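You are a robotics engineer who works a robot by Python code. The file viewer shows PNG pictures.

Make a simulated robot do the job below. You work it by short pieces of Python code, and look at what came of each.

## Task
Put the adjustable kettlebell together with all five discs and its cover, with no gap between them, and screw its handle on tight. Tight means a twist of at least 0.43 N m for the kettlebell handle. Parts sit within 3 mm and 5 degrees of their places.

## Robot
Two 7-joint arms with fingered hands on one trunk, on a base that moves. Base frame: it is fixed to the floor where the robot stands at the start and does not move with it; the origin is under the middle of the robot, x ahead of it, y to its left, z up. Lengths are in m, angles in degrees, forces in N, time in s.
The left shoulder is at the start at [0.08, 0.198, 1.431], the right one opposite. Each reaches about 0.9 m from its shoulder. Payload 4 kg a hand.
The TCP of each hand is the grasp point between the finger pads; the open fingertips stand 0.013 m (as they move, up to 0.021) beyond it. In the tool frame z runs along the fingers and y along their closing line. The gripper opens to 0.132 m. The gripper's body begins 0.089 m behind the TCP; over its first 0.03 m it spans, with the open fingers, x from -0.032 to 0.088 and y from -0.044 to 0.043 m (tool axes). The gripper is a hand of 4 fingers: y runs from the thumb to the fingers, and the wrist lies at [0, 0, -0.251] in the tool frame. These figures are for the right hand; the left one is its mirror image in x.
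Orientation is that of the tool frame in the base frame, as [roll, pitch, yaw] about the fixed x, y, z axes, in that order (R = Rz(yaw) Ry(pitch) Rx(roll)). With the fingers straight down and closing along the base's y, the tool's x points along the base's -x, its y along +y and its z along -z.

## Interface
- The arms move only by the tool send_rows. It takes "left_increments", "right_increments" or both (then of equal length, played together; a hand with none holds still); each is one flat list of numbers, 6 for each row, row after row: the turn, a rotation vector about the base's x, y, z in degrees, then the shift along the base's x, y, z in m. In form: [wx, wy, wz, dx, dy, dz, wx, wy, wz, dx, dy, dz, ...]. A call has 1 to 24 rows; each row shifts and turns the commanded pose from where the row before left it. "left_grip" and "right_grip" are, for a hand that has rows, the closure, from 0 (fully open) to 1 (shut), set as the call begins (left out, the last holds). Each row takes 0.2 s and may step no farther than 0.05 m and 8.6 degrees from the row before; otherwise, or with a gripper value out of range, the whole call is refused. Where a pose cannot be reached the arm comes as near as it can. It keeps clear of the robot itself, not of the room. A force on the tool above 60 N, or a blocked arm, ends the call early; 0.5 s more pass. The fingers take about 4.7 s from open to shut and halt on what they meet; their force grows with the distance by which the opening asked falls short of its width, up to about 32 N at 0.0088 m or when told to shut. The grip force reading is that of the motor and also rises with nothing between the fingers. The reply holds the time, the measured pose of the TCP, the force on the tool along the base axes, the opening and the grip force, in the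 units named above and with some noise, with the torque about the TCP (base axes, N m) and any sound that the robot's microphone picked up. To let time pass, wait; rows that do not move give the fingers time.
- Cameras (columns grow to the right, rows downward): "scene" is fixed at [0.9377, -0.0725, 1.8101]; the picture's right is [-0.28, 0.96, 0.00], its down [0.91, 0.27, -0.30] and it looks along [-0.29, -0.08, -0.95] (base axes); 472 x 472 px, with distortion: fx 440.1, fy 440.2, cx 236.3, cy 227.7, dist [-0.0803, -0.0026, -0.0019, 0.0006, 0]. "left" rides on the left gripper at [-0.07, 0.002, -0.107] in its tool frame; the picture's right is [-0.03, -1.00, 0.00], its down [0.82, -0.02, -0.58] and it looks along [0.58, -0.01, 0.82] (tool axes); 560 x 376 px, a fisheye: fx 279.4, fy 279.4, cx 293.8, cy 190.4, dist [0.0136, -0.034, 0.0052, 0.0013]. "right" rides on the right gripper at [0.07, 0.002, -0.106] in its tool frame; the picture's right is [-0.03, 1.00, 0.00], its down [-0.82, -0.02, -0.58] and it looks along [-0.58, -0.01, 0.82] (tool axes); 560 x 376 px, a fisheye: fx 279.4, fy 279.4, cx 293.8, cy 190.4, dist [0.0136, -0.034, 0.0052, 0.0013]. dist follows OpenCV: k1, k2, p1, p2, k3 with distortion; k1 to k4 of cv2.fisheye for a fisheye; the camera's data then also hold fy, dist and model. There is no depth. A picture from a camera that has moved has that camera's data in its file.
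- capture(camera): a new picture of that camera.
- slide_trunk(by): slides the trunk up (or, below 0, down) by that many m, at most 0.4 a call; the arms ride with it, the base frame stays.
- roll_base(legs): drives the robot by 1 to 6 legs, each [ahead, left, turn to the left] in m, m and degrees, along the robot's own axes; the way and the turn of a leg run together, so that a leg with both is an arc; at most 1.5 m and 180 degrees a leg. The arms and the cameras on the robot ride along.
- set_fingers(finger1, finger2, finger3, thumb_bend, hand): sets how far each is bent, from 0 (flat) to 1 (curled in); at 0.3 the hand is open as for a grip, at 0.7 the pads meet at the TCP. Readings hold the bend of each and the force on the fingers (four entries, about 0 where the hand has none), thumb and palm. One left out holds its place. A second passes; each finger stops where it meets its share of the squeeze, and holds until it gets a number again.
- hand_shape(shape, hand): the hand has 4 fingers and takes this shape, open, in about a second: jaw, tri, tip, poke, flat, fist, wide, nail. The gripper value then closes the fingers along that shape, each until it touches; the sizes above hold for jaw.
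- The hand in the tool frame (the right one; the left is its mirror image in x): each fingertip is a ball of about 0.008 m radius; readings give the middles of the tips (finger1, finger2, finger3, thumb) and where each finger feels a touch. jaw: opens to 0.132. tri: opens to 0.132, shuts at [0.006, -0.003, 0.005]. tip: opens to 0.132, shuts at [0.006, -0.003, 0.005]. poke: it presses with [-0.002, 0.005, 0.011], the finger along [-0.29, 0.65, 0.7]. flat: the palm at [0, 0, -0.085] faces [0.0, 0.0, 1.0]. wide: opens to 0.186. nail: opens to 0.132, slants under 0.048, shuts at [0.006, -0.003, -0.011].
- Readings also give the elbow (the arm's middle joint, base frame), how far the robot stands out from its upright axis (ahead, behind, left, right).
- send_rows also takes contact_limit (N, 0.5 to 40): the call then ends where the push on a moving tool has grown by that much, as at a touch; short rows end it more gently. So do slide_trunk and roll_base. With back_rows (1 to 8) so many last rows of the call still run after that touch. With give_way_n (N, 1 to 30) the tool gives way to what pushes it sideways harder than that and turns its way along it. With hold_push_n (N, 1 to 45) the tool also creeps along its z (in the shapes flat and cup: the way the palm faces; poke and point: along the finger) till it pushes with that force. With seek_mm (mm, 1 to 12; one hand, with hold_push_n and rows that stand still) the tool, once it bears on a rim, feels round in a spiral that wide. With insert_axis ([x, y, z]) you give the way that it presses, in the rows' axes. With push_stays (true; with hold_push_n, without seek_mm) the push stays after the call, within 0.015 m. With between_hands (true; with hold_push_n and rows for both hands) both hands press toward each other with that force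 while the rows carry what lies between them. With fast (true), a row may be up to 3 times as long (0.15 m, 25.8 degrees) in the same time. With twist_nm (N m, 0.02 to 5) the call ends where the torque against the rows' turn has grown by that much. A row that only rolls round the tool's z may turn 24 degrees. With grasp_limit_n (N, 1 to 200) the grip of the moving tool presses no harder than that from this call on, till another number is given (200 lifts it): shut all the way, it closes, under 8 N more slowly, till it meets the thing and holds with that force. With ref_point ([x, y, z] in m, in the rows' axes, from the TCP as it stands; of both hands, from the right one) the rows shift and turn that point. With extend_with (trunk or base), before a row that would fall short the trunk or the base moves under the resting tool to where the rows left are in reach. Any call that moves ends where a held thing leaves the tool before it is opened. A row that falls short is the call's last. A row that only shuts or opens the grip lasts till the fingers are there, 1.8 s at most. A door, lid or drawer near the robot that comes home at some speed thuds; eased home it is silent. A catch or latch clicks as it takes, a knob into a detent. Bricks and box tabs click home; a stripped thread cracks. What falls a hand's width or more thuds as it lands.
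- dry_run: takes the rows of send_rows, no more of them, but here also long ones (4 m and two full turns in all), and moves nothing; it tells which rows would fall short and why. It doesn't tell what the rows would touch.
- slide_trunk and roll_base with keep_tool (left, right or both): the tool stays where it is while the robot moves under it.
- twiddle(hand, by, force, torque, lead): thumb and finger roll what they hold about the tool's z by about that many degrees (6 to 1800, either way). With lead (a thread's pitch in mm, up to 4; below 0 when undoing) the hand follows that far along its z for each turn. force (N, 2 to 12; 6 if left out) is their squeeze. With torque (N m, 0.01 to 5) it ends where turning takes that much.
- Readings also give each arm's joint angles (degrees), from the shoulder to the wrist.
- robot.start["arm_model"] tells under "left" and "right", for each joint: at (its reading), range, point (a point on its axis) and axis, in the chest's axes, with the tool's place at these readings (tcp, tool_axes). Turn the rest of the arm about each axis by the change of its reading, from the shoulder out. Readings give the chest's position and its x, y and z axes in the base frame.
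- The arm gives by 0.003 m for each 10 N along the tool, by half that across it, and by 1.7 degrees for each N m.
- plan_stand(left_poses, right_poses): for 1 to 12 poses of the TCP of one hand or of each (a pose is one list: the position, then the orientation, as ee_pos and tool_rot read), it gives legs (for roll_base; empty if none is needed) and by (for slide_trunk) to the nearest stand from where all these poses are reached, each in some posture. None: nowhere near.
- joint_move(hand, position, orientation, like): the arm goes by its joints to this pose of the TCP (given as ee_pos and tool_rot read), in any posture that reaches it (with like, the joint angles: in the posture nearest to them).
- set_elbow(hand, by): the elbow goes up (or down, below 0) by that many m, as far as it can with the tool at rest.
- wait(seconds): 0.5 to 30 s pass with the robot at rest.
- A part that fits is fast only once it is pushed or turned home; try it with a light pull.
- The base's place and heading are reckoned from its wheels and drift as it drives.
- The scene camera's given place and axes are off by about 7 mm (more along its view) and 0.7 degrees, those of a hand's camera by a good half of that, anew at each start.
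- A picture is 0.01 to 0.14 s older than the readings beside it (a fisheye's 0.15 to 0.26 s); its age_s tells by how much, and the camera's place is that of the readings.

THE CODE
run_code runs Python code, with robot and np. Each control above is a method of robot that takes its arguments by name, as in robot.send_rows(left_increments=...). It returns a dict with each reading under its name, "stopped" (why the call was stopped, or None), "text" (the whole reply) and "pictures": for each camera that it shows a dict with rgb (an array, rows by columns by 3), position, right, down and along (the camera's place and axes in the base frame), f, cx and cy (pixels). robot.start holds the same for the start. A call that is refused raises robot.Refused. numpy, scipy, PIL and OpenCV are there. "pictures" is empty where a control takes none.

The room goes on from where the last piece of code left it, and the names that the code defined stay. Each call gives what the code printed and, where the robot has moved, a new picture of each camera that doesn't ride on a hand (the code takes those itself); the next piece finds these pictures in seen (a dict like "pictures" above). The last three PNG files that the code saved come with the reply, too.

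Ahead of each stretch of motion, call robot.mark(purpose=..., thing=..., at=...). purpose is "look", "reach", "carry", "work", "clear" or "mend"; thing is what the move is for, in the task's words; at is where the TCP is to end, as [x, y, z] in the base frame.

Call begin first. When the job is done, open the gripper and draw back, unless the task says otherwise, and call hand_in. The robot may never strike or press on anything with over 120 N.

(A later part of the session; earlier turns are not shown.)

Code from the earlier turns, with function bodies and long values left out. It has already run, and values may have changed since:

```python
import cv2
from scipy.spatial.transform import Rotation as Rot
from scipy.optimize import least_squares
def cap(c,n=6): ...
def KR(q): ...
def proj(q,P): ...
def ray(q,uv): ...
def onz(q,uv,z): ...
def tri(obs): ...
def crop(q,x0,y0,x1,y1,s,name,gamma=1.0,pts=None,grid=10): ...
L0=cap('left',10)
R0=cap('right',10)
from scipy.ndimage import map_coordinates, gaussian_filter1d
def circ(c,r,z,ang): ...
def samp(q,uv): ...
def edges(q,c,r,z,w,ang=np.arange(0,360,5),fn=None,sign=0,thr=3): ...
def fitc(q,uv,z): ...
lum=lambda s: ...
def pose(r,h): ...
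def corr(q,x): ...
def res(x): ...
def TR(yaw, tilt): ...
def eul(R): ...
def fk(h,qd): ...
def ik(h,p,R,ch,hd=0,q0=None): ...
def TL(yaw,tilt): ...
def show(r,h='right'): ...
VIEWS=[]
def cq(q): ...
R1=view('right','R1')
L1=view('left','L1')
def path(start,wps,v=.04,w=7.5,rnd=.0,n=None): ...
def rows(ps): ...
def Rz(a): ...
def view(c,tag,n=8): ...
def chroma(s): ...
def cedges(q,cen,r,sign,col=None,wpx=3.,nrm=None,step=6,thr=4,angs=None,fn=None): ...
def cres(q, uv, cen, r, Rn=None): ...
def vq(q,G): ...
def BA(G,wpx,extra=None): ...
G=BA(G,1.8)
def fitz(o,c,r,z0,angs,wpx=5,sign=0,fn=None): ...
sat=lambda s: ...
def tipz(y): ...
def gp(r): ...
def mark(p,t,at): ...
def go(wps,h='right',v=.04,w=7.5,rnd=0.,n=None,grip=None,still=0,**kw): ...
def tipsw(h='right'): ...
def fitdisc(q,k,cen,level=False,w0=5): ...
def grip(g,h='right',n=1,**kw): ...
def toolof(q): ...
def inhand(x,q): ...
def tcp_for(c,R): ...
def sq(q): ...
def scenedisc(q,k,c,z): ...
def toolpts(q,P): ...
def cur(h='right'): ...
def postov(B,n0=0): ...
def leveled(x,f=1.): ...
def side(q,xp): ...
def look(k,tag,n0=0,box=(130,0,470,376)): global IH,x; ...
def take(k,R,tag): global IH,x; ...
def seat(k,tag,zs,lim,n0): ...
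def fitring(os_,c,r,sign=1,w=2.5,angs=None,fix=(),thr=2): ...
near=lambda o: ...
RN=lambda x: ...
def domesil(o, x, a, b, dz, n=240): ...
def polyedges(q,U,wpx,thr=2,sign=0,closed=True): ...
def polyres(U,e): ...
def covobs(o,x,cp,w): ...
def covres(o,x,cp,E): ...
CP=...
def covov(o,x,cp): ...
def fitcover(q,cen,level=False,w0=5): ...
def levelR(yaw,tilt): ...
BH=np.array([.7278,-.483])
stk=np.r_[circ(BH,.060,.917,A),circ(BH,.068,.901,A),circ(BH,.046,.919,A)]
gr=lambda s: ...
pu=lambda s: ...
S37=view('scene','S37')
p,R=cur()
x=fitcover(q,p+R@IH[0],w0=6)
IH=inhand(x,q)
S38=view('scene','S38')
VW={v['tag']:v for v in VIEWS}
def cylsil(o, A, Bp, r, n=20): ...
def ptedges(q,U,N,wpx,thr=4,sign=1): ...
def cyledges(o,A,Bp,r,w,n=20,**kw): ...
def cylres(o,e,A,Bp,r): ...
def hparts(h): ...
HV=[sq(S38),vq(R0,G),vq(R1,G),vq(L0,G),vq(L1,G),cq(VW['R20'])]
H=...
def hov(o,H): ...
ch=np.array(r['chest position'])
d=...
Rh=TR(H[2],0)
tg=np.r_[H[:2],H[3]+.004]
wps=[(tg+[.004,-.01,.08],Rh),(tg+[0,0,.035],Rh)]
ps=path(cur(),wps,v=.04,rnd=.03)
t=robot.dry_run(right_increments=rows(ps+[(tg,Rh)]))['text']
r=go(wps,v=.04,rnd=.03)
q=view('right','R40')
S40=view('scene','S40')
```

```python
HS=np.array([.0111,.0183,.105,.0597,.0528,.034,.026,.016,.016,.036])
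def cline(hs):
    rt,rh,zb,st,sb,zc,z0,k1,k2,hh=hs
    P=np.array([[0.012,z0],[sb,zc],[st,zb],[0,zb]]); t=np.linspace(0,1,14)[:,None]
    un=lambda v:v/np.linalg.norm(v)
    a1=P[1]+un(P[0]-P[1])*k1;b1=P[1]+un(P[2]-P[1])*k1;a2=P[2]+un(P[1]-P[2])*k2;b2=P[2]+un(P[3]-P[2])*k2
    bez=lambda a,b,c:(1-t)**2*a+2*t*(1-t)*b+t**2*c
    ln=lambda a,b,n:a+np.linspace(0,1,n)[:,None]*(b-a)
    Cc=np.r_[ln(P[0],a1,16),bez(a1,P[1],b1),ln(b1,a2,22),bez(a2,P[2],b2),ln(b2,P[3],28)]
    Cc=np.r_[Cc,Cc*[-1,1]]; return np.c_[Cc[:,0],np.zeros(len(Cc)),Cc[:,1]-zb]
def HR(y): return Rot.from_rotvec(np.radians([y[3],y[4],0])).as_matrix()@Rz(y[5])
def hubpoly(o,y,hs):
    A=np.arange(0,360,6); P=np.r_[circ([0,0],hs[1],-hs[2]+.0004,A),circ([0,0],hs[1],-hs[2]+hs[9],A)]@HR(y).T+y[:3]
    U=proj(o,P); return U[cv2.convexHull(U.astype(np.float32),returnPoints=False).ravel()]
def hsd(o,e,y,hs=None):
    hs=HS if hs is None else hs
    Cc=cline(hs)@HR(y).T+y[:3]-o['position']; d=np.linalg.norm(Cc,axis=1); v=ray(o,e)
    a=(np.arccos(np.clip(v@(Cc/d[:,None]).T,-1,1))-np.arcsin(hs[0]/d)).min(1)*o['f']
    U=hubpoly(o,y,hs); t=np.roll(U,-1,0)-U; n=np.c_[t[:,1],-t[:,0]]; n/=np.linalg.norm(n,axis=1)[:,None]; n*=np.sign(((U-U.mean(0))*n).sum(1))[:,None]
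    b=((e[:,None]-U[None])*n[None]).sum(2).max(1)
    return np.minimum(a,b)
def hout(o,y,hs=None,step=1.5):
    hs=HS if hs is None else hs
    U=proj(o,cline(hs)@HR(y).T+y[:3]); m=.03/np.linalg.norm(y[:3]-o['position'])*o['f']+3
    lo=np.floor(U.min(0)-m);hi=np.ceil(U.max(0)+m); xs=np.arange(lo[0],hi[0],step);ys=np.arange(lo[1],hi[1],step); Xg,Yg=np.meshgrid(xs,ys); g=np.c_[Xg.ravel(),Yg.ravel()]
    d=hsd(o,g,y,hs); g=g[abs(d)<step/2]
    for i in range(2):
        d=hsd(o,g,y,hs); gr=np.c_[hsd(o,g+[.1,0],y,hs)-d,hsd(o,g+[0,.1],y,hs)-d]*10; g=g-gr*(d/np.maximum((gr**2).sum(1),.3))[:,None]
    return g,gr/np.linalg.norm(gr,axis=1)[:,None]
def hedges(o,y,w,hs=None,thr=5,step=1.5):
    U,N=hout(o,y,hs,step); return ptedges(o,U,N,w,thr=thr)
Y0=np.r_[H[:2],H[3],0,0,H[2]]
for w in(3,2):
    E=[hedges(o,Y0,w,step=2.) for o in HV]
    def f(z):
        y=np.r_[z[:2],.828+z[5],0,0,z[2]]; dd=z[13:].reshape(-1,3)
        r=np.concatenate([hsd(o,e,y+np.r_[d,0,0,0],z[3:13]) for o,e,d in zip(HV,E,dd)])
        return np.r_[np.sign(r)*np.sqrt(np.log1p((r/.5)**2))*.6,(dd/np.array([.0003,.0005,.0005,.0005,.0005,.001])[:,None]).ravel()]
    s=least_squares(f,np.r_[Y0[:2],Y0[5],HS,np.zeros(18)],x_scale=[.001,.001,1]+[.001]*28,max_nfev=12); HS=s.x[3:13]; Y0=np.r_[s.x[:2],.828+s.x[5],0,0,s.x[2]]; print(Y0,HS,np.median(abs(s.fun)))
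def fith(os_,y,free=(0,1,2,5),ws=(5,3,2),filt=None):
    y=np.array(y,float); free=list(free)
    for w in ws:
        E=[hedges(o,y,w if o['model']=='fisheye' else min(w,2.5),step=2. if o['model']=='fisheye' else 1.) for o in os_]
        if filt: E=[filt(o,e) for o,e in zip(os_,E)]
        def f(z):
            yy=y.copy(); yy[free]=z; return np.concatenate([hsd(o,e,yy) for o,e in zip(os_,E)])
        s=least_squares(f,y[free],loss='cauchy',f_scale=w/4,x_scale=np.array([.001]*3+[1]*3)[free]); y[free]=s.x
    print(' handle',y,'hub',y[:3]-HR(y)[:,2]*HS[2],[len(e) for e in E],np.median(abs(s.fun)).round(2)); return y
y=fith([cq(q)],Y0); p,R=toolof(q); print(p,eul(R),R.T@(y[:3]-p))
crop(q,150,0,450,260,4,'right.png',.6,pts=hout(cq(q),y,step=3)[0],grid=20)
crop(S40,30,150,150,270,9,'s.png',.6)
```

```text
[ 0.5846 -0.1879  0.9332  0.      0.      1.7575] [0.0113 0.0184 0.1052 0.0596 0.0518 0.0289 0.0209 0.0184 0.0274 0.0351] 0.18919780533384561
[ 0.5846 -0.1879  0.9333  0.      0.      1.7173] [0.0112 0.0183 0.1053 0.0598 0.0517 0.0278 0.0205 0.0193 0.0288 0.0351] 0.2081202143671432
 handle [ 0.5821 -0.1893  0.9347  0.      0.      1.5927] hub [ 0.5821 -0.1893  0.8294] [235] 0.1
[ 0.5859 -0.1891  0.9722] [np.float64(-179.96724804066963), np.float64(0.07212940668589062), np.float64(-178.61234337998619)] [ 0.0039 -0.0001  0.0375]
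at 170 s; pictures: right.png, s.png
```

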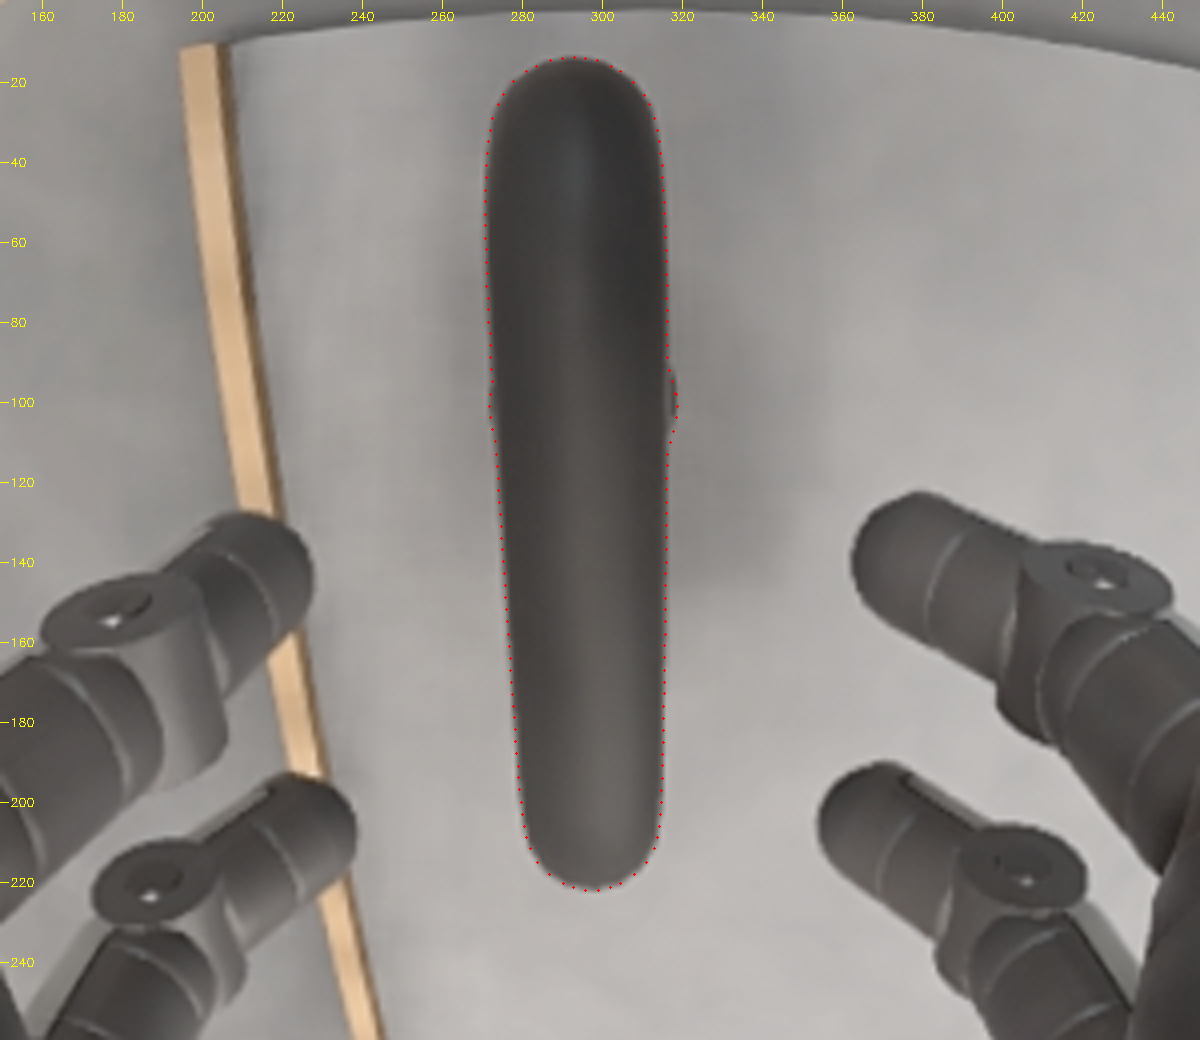

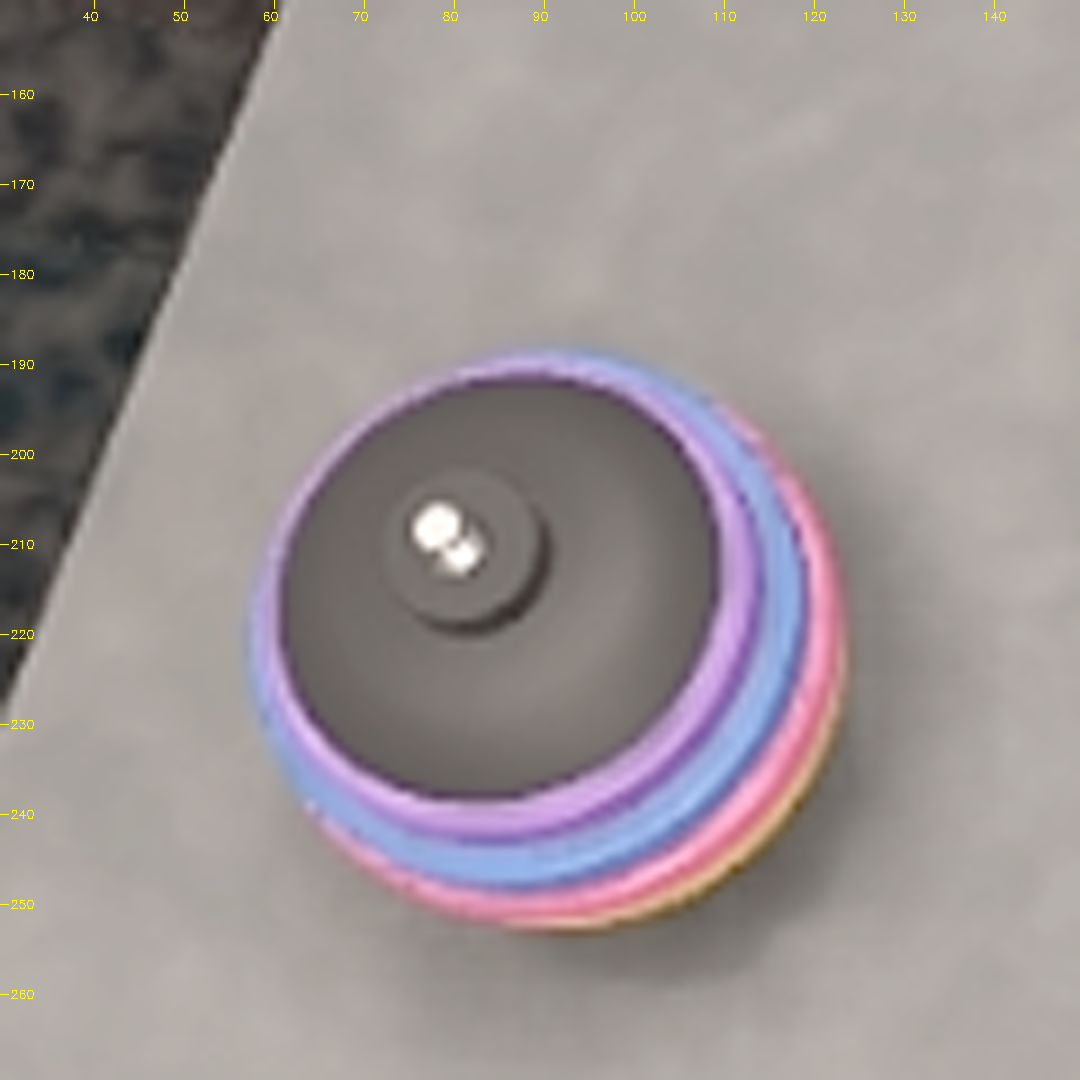

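```python
Rh=TR(1.6,0); tg=np.array([.5833,-.1895,.936])
r=go([(tg,Rh)],v=.014,grip=.7)
q=view('right','R41'); y=fith([cq(q)],Y0); p,R=toolof(q); e=R.T@(y[:3]-p); print(e)
assert abs(e[1])<.002 and abs(e[0])<.004
r=grip(1,n=2)
q=view('right','R42');S42=view('scene','S42')
def nofing(o,e):
    if o['model']=='fisheye': return e[(e[:,1]<118)|(e[:,1]>245)]
    return e
y=fith([cq(q)],y,filt=nofing); p,R=toolof(q); print(R.T@(y[:3]-p))
crop(q,150,0,450,300,3.5,'right.png',.6,pts=hout(cq(q),y,step=3)[0],grid=20)
crop(S42,190,130,280,235,10,'s.png',.6,pts=hout(sq(S42),Y0)[0])
```

```text
t 170.9 stopped: None | ee_pos=[0.5826, -0.1879, 0.9352] tool_rot=[180.0, 0.0, -178.1] ft_force=[-0.4, -0.6, -0.5] ft_torque=[-0.01, -0.01, -0.04] finger_gap=0.0378 grip_force=0.1 finger forces=[0.1, 0.0, 0.0, 0.0, 0.0, 0.0] joint angles=[0.7, -31.1, 62.2, 74.6, 130.5, 133.7, 38.1]
    ["right joints allow a turn about the tool's z of: [150.0, -220.0]"]
   err mm [-0.7  1.6 -0.8]
 handle [ 0.5819 -0.1871  0.9321  0.      0.      1.6189] hub [ 0.5819 -0.1871  0.8268] [277] 0.12
[0.0003 0.0013 0.0026]
t 173.3 stopped: None | ee_pos=[0.5851, -0.1883, 0.9337] tool_rot=[180.0, -0.2, -178.1] ft_force=[0.0, 0.0, -3.5] ft_torque=[-0.03, 0.1, -0.05] finger_gap=0.0146 grip_force=32.1 finger forces=[28.1, 27.4, 26.6, 0.1, 28.8, 0.0] joint angles=[0.6, -30.9, 62.3, 74.3, 130.3, 133.9, 38.0]
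    ['left_mean force: [0.03, 0.11, -0.1]', 'right_mean force: [-0.14, -0.04, -0.4]', 'right_touch: [[0.0178, 0.013, 0.0021], [-0.0179, 0.0114, 0.0022], [-0.0176, -0.0094, 0.0017], [0.0175, -0.0091, 0.0033]]', "right joints allow a turn about the tool's z of: [150.0, -220.0]"]
[[0.018, 0.0174, 0.0055], [-0.0175, 0.0168, 0.0036], [-0.0177, -0.0126, 0.0038], [0.0188, -0.0119, 0.0042]] [0.65, 0.65, 0.68, 0.67]
 handle [ 0.584  -0.1876  0.9362  0.      0.      1.2745] hub [ 0.584  -0.1876  0.8309] [154] 0.13
[-0.0006  0.0017 -0.0015]
at 173 s; pictures: scene, right.png, s.png
```

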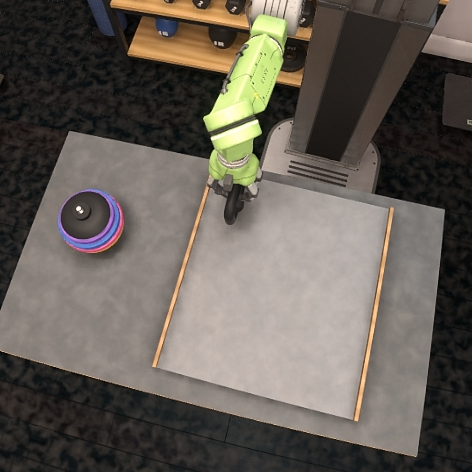

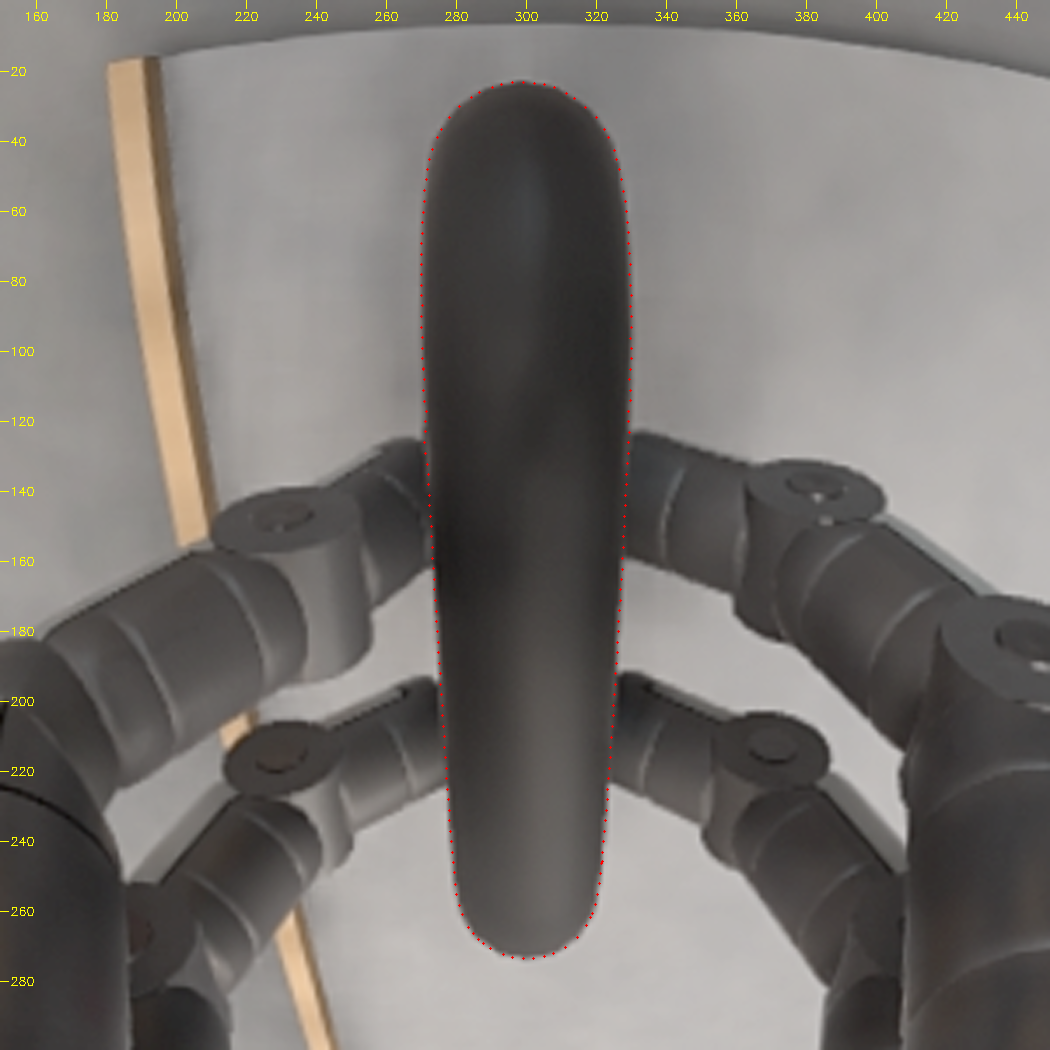

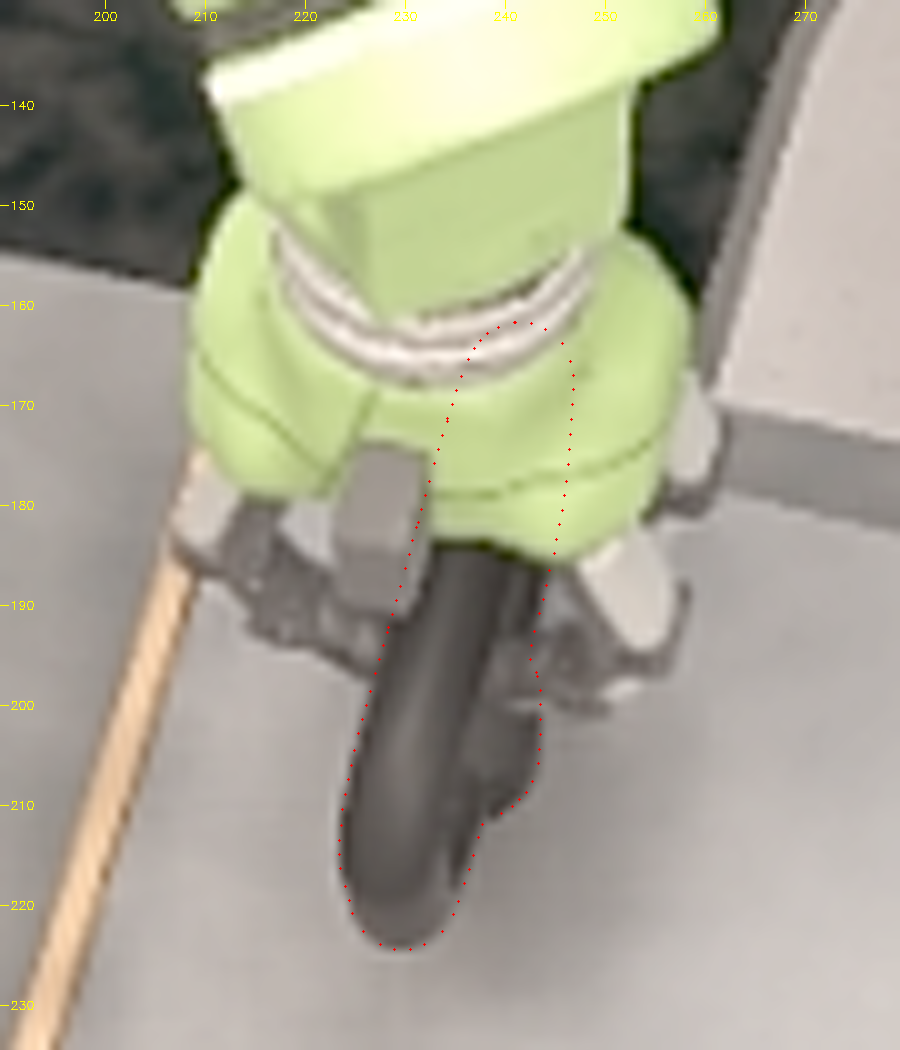

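```python
HI=np.array([-.0005,.0018,-.0005])
def th(c,yaw): R=TR(yaw,0); return (np.array(c)-R@HI,R)
mark('carry','kettlebell handle',[*BH,1.062])
wps=[th([.588,-.19,.965],5),th([.64,-.28,1.06],60),th([.685,-.38,1.095],108),th([.722,-.468,1.093],145),th([*BH,1.080],152)]
ps=path(cur(),wps,v=.03,w=7.6,rnd=.025);print(len(ps)); t=robot.dry_run(right_increments=rows(ps))['text'];print(t)
assert t.startswith('every row')
r=go(wps,v=.03,w=7.6,rnd=.025)
q=view('right','R43');S43=view('scene','S43'); p,R=toolof(q)
y=fith([cq(q)],np.r_[p+R@HI,0,0,152],filt=nofing); print(R.T@(y[:3]-p))
crop(q,150,0,450,300,3.5,'right.png',.6,pts=np.r_[hout(cq(q),y,step=3)[0],proj(cq(q),stk)],grid=20)
crop(S43,10,140,130,260,10,'s.png',.5,pts=hout(sq(S43),y)[0])
```

```text
24
every row is in reach
right fingertips at the last pose, as now bent (base frame): [[0.737, -0.504, 1.075], [0.706, -0.487, 1.076], [0.72, -0.46, 1.076], [0.751, -0.478, 1.075]]
t 179.1 stopped: None | ee_pos=[0.7287, -0.4795, 1.0788] tool_rot=[179.9, 0.3, -28.0] ft_force=[0.3, 0.6, -9.0] ft_torque=[-0.01, 0.0, 0.01] finger_gap=0.0147 grip_force=31.9 finger forces=[28.3, 27.1, 26.5, 0.0, 28.9, 0.1] joint angles=[31.6, 31.7, 56.1, 16.5, 131.7, 131.8, -141.6]
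    ['right_touch: [[0.019, 0.0134, 0.0025], [-0.0183, 0.0123, 0.0023], [-0.018, -0.0089, 0.0027], [0.0179, -0.0078, 0.0033]]', "right joints allow a turn about the tool's z of: [340.0, -30.0]"]
   err mm [-0.4  2.1 -0.7]
 handle [  0.7278  -0.4816   1.081    0.       0.     151.5504] hub [ 0.7278 -0.4816  0.9757] [130] 0.46
[-0.001   0.0019  0.0002]
at 179 s; pictures: scene, right.png, s.png
```

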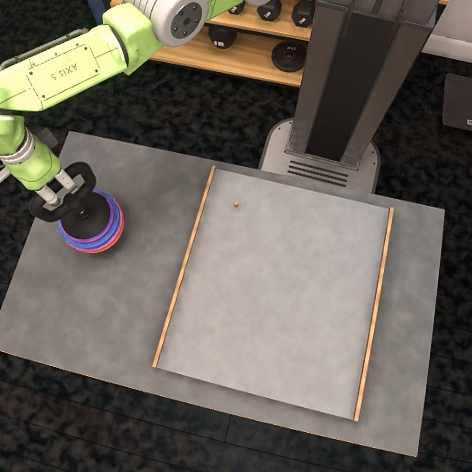

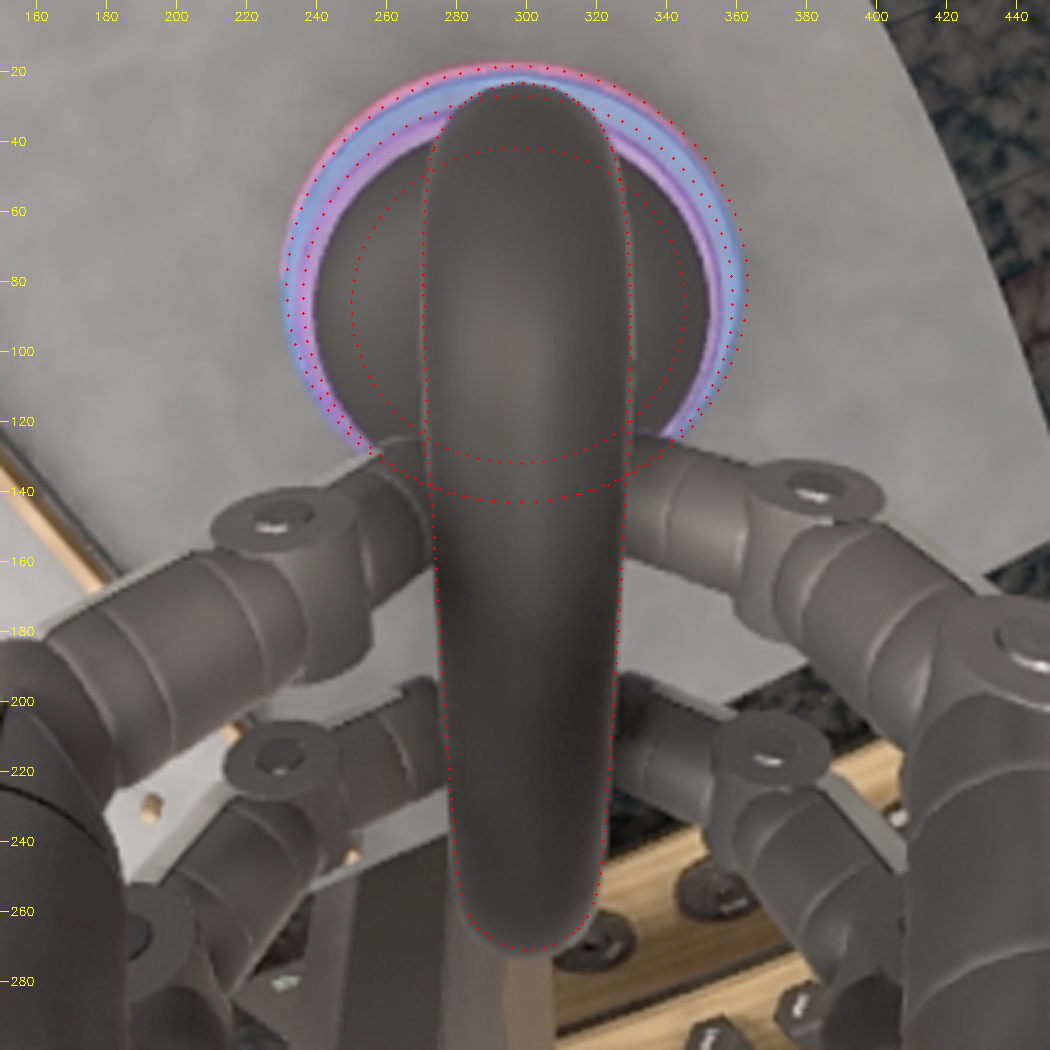

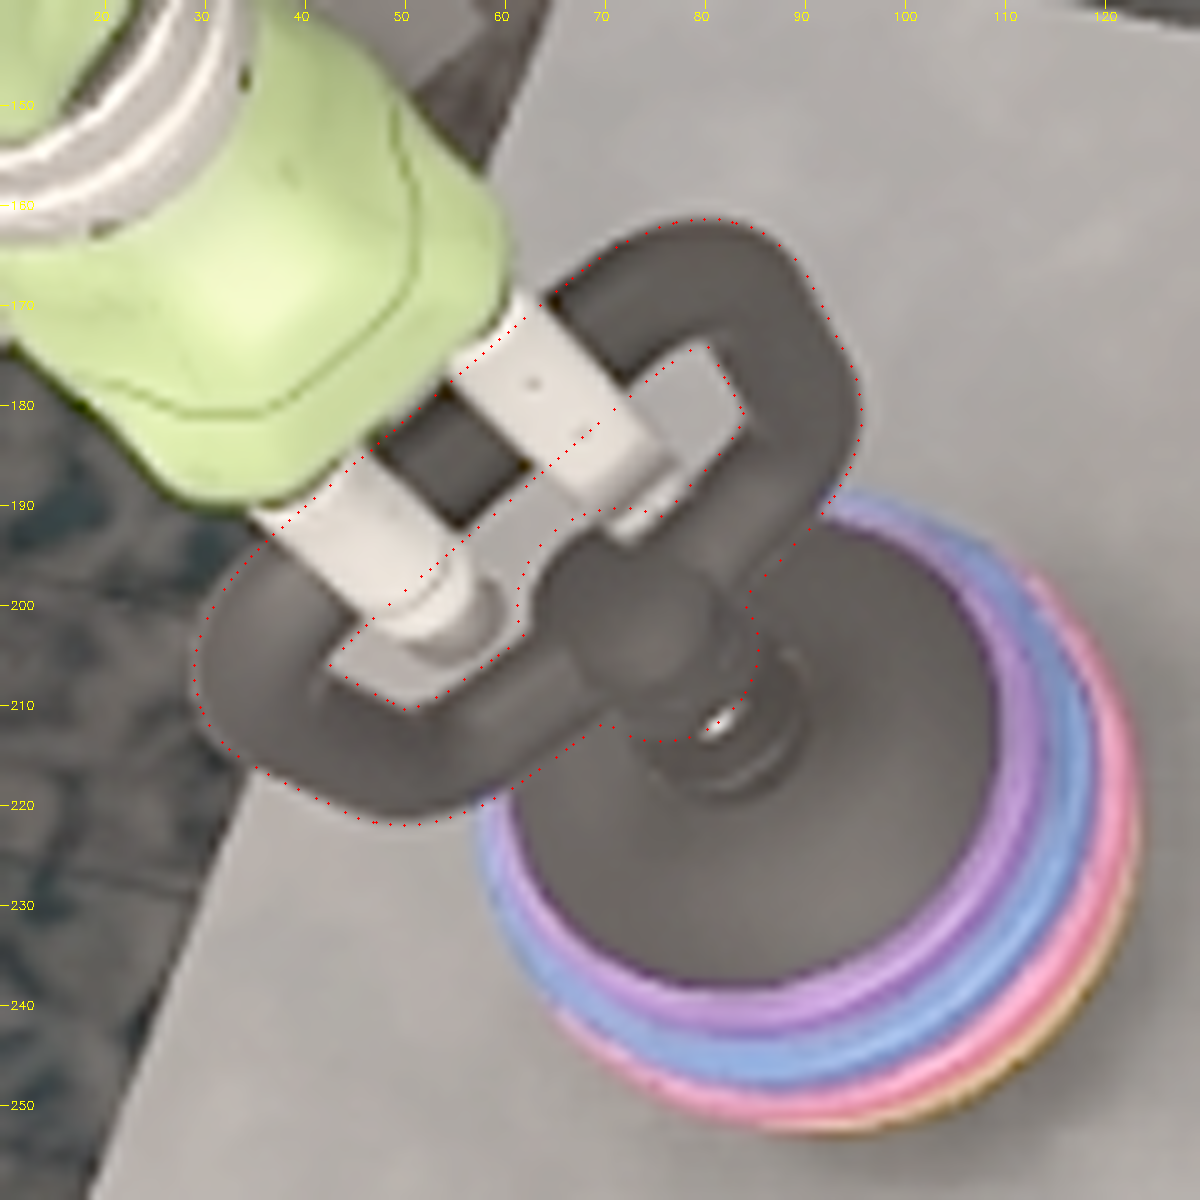

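```python
def filt(o,e):
    if o['model']=='fisheye': return e[(e[:,1]<36)|(e[:,1]>245)]
    m=(np.hypot(e[:,0]-68,e[:,1]-196)<9)|(np.hypot(e[:,0]-78,e[:,1]-208)<10)
    return e[~m]
for dz in(-.002,0):
    ys=fith([sq(S43)],y+[0,0,dz,0,0,0],free=(0,1,3,4,5),filt=filt)
    ys=fith([sq(S43)],y+[0,0,dz,0,0,0],free=(0,1,5),filt=filt)
o=cq(q); xc=np.r_[BH,.9485,0,0]
for w in(3,2):
    e=polyedges(o,domesil(o,xc,*CP[:3],n=160),w,thr=6,sign=1)
    s=least_squares(lambda z:polyres(domesil(o,np.r_[z,0,0],*CP[:3],n=480),e),xc[:3],loss='cauchy',f_scale=.3,x_scale=.001); xc[:3]=s.x
print('cover in hand view',xc,len(e),np.median(abs(s.fun)))
print('handle by in-hand pose',p+R@np.array([-.0006,.0018,-.0007]),p+R@np.array([-.0006,.0018,.1045]))
o=sq(S40); e=polyedges(o,domesil(o,xc,*CP[:3],n=160),2,thr=6,sign=1)
s=least_squares(lambda z:polyres(domesil(o,np.r_[z[:2],.9485,0,0],z[2],*CP[1:3],n=480),e),[*xc[:2],CP[0]],loss='cauchy',f_scale=.3,x_scale=.001); print('cover in scene',s.x)
```

```text
handle [  0.7271  -0.4838   1.079    0.8069   0.5294 151.5551] hub [ 0.7262 -0.4823  0.9737] [235] 0.14
 handle [  0.7267  -0.4832   1.079    0.       0.     151.9598] hub [ 0.7267 -0.4832  0.9737] [227] 0.21
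 handle [  0.7277  -0.4827   1.081    0.6566   0.5102 151.4104] hub [ 0.7268 -0.4815  0.9757] [238] 0.13
 handle [  0.7273  -0.4822   1.081    0.       0.     151.8294] hub [ 0.7273 -0.4822  0.9757] [230] 0.19
cover in hand view [ 0.7275 -0.4805  0.9497  0.      0.    ] 98 0.10727615246415749
handle by in-hand pose [ 0.7282 -0.4818  1.0819] [ 0.7275 -0.4819  0.9767]
cover in scene [ 0.7286 -0.4826  0.0542]
at 179 s; pictures: none, as the robot has not moved
```

```python
p,R=cur(); hubT=np.array([-.0006,.0018,.1045]); hb=p+R@hubT
Rv=Rot.from_rotvec(np.radians([-.35,-.45,0])).as_matrix()@R; d=np.array([.002,-.0003,0])
r=go([(hb+d+[0,0,-.005]-Rv@hubT,Rv),(hb+d+[0,0,-.026]-Rv@hubT,Rv)],v=.003,contact_limit=11)
def hlook(tag,yaw):
    global y,q
    q=view('right','R'+tag);S=view('scene','S'+tag); p,R=toolof(q); print('tool',p,np.round(eul(R),1))
    y=fith([cq(q)],np.r_[p+R@HI,0,0,yaw],filt=filt); print('in hand',R.T@(y[:3]-p))
    ys=fith([sq(S)],y,free=(0,1,3,4,5),filt=filt)
    o=cq(q); xc=np.r_[BH,.9485,0,0]
    for w in(4,2):
        e=polyedges(o,domesil(o,xc,*CP[:3],n=160),w,thr=6,sign=1)
        s=least_squares(lambda z:polyres(domesil(o,np.r_[z,0,0],*CP[:3],n=480),e),xc[:3],loss='cauchy',f_scale=.3,x_scale=.001); xc[:3]=s.x
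    print('cover',xc[:3],'in tool',R.T@(xc[:3]-p),'hub over knob',y[2]-HS[2]-xc[2])
    crop(q,150,0,450,300,3,'right.png',.6,grid=20)
    crop(S,10,140,130,260,9,'s.png',.5)
    return ys
ys=hlook('44',152)
```

```text
t 181.6 stopped: None | ee_pos=[0.7298, -0.4808, 1.0566] tool_rot=[179.8, -0.4, -28.1] ft_force=[-1.2, -1.0, -2.0] ft_torque=[-0.02, -0.07, 0.0] finger_gap=0.0148 grip_force=32.1 finger forces=[27.7, 28.1, 25.7, 0.0, 28.4, 0.0] joint angles=[31.6, 30.4, 53.1, 19.2, 134.3, 127.9, -139.1]
    ['right_touch: [[0.019, 0.0129, 0.0025], [-0.0185, 0.0116, 0.0017], [-0.0188, -0.0091, 0.0023], [0.0184, -0.0081, 0.0017]]', "right joints allow a turn about the tool's z of: [330.0, -40.0]"]
   err mm [-0.9 -0.7  1.4]
tool [ 0.7294 -0.48    1.0583] [179.7  -0.6 -28. ]
 handle [  0.7283  -0.4814   1.0587   0.       0.     151.178 ] hub [ 0.7283 -0.4814  0.9534] [62] 0.31
in hand [-0.0004  0.0018 -0.0004]
 handle [  0.7286  -0.4836   1.0587   0.3597  -0.4187 151.3071] hub [ 0.7293 -0.4829  0.9534] [205] 0.14
cover [ 0.7277 -0.4817  0.9504] in tool [-0.0019  0.0018  0.1079] hub over knob 0.0030101220931433303
at 182 s; pictures: scene, right.png, s.png
```

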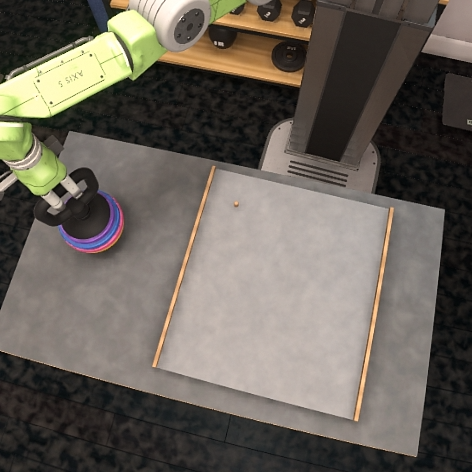

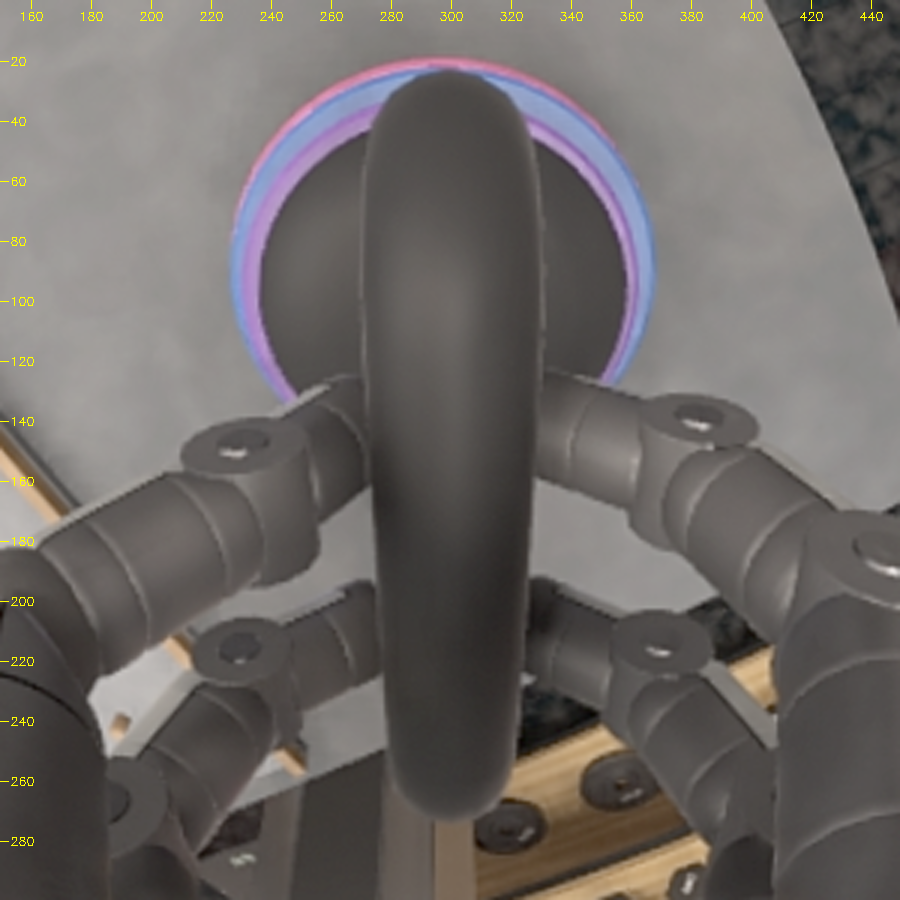

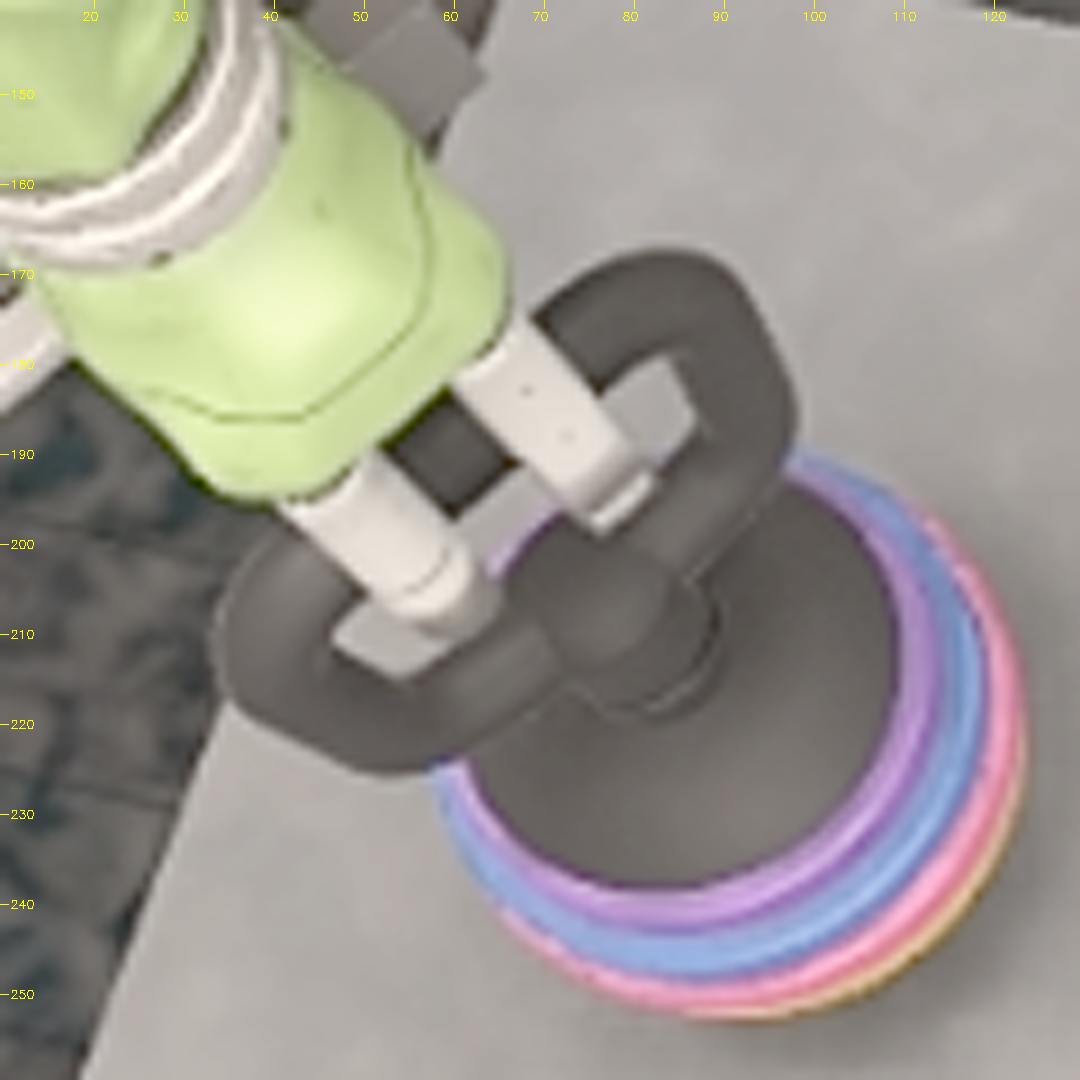

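```python
mark('work','kettlebell handle',cur()[0]-[0,0,.003])
AX=np.array([-.0008,.0018,0])
def screw(degs,tw,push=3,still=0):
    p,R=cur(); rw=[]
    for a in degs: rw+=[0,0,-float(a),0,0,0]
    rw+=[0.]*6*still
    kw=dict(hold_push_n=push) if push else {}
    return show(robot.send_rows(right_increments=rw,ref_point=[float(a) for a in R@AX],twist_nm=tw,**kw))
r=screw([3,6]+[8]*22,.2)
ys=hlook('45',r['right_tool_rot'][2]+180-.7)
```

```text
t 186.8 stopped: None | ee_pos=[0.727, -0.483, 1.0555] tool_rot=[179.8, -0.7, 147.3] ft_force=[-1.6, -0.8, -6.5] ft_torque=[0.0, 0.09, 0.04] finger_gap=0.0148 grip_force=32.4 finger forces=[28.6, 27.9, 26.9, 0.0, 30.5, 0.0] joint angles=[32.0, 37.6, 24.7, 50.4, 119.3, 149.0, 29.9]
    ['right_touch: [[0.0176, 0.0114, 0.0034], [-0.0179, 0.0118, 0.002], [-0.0176, -0.0092, 0.002], [0.0179, -0.0085, 0.0037]]', "right joints allow a turn about the tool's z of: [150.0, -220.0]"]
tool [ 0.7251 -0.4837  1.0574] [179.8  -0.8 147.3]
 handle [  0.7264  -0.4824   1.0578   0.       0.     327.2755] hub [ 0.7264 -0.4824  0.9524] [58] 0.2
in hand [-0.0004  0.0017 -0.0003]
 handle [  0.729   -0.4835   1.0578   0.6699   0.4536 328.1966] hub [ 0.7282 -0.4822  0.9524] [217] 0.15
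cover [ 0.7247 -0.4827  0.9503] in tool [-0.0006  0.0003  0.1071] hub over knob 0.0021233187456111136
at 187 s; pictures: scene, right.png, s.png
```

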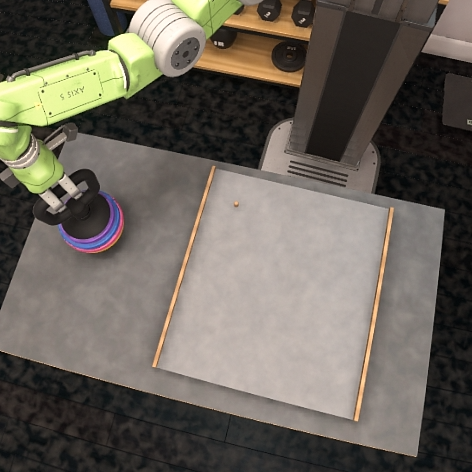

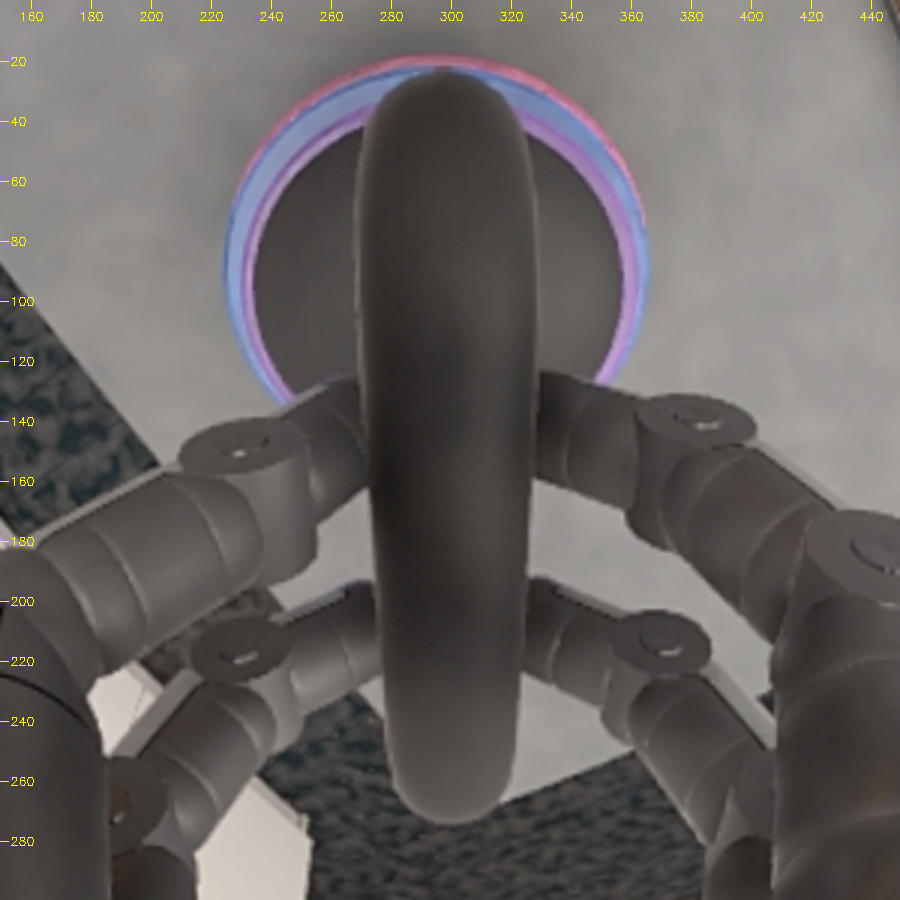

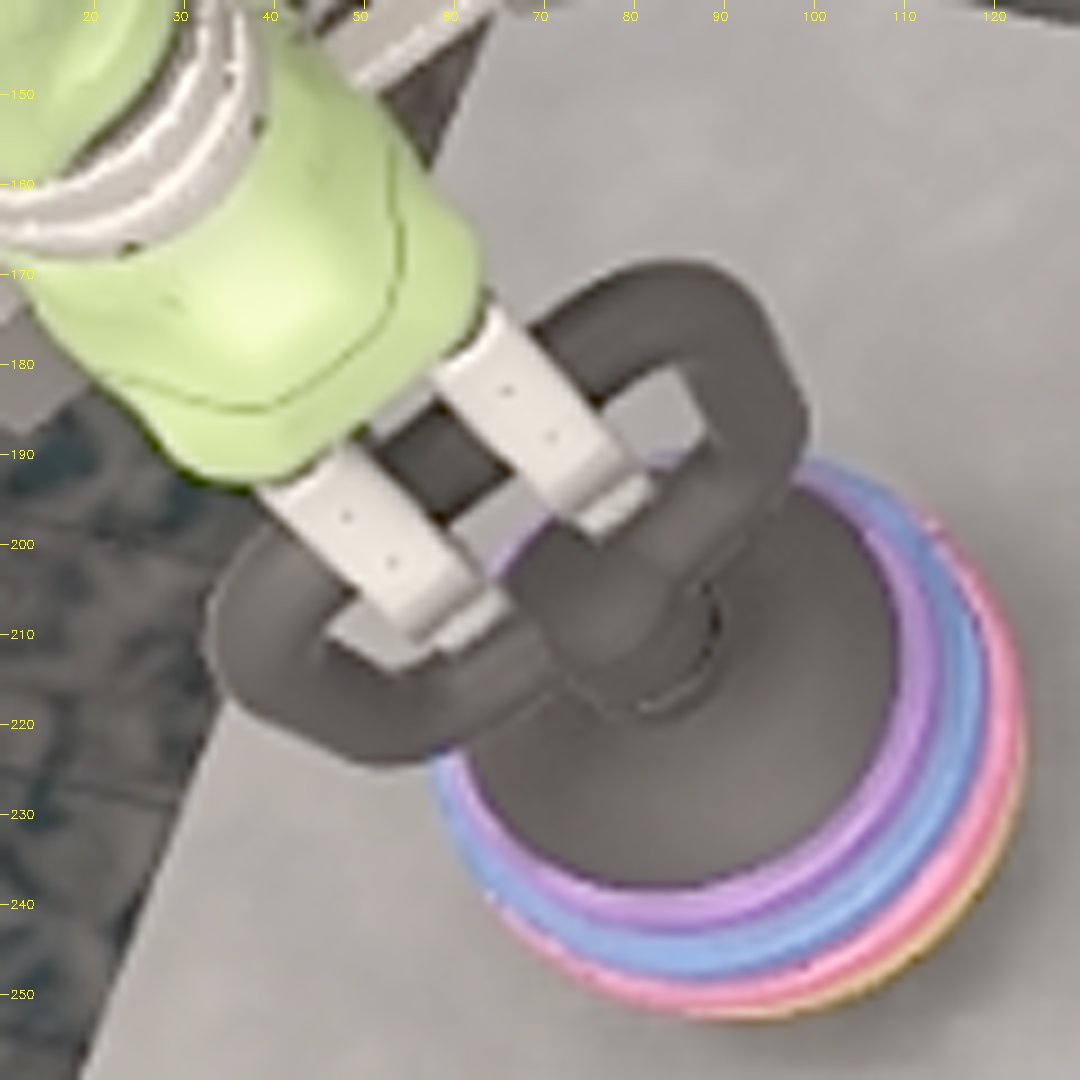

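```python
r=screw([3]+[6]*22+[3],.2,push=5)
ys=hlook('46',r['right_tool_rot'][2]+180)
```

```text
t 192.0 stopped: None | ee_pos=[0.729, -0.4801, 1.0554] tool_rot=[180.0, -0.5, 9.1] ft_force=[-0.2, -2.2, -5.4] ft_torque=[0.08, -0.08, 0.07] finger_gap=0.0148 grip_force=32.1 finger forces=[28.8, 29.1, 25.7, 0.1, 28.9, 0.0] joint angles=[31.7, 46.1, 2.0, 68.6, 112.4, 157.0, 161.7]
    ['right_touch: [[0.0167, 0.0118, 0.0019], [-0.0182, 0.0119, 0.0018], [-0.0183, -0.0093, 0.0011], [0.0173, -0.0081, 0.003]]', "right joints allow a turn about the tool's z of: [10.0, -360.0]"]
tool [ 0.7284 -0.4807  1.057 ] [179.8  -0.6   9. ]
 handle [  0.7281  -0.4824   1.0575   0.       0.     188.8422] hub [ 0.7281 -0.4824  0.9521] [55] 0.2
in hand [-0.0006  0.0017 -0.0005]
 handle [  0.7294  -0.4837   1.0575   0.5132   1.3602 188.8679] hub [ 0.7269 -0.4828  0.9522] [194] 0.19
cover [ 0.7277 -0.482   0.9505] in tool [-0.0019  0.0008  0.1064] hub over knob 0.0016212323392525985
at 192 s; pictures: scene, right.png, s.png
```

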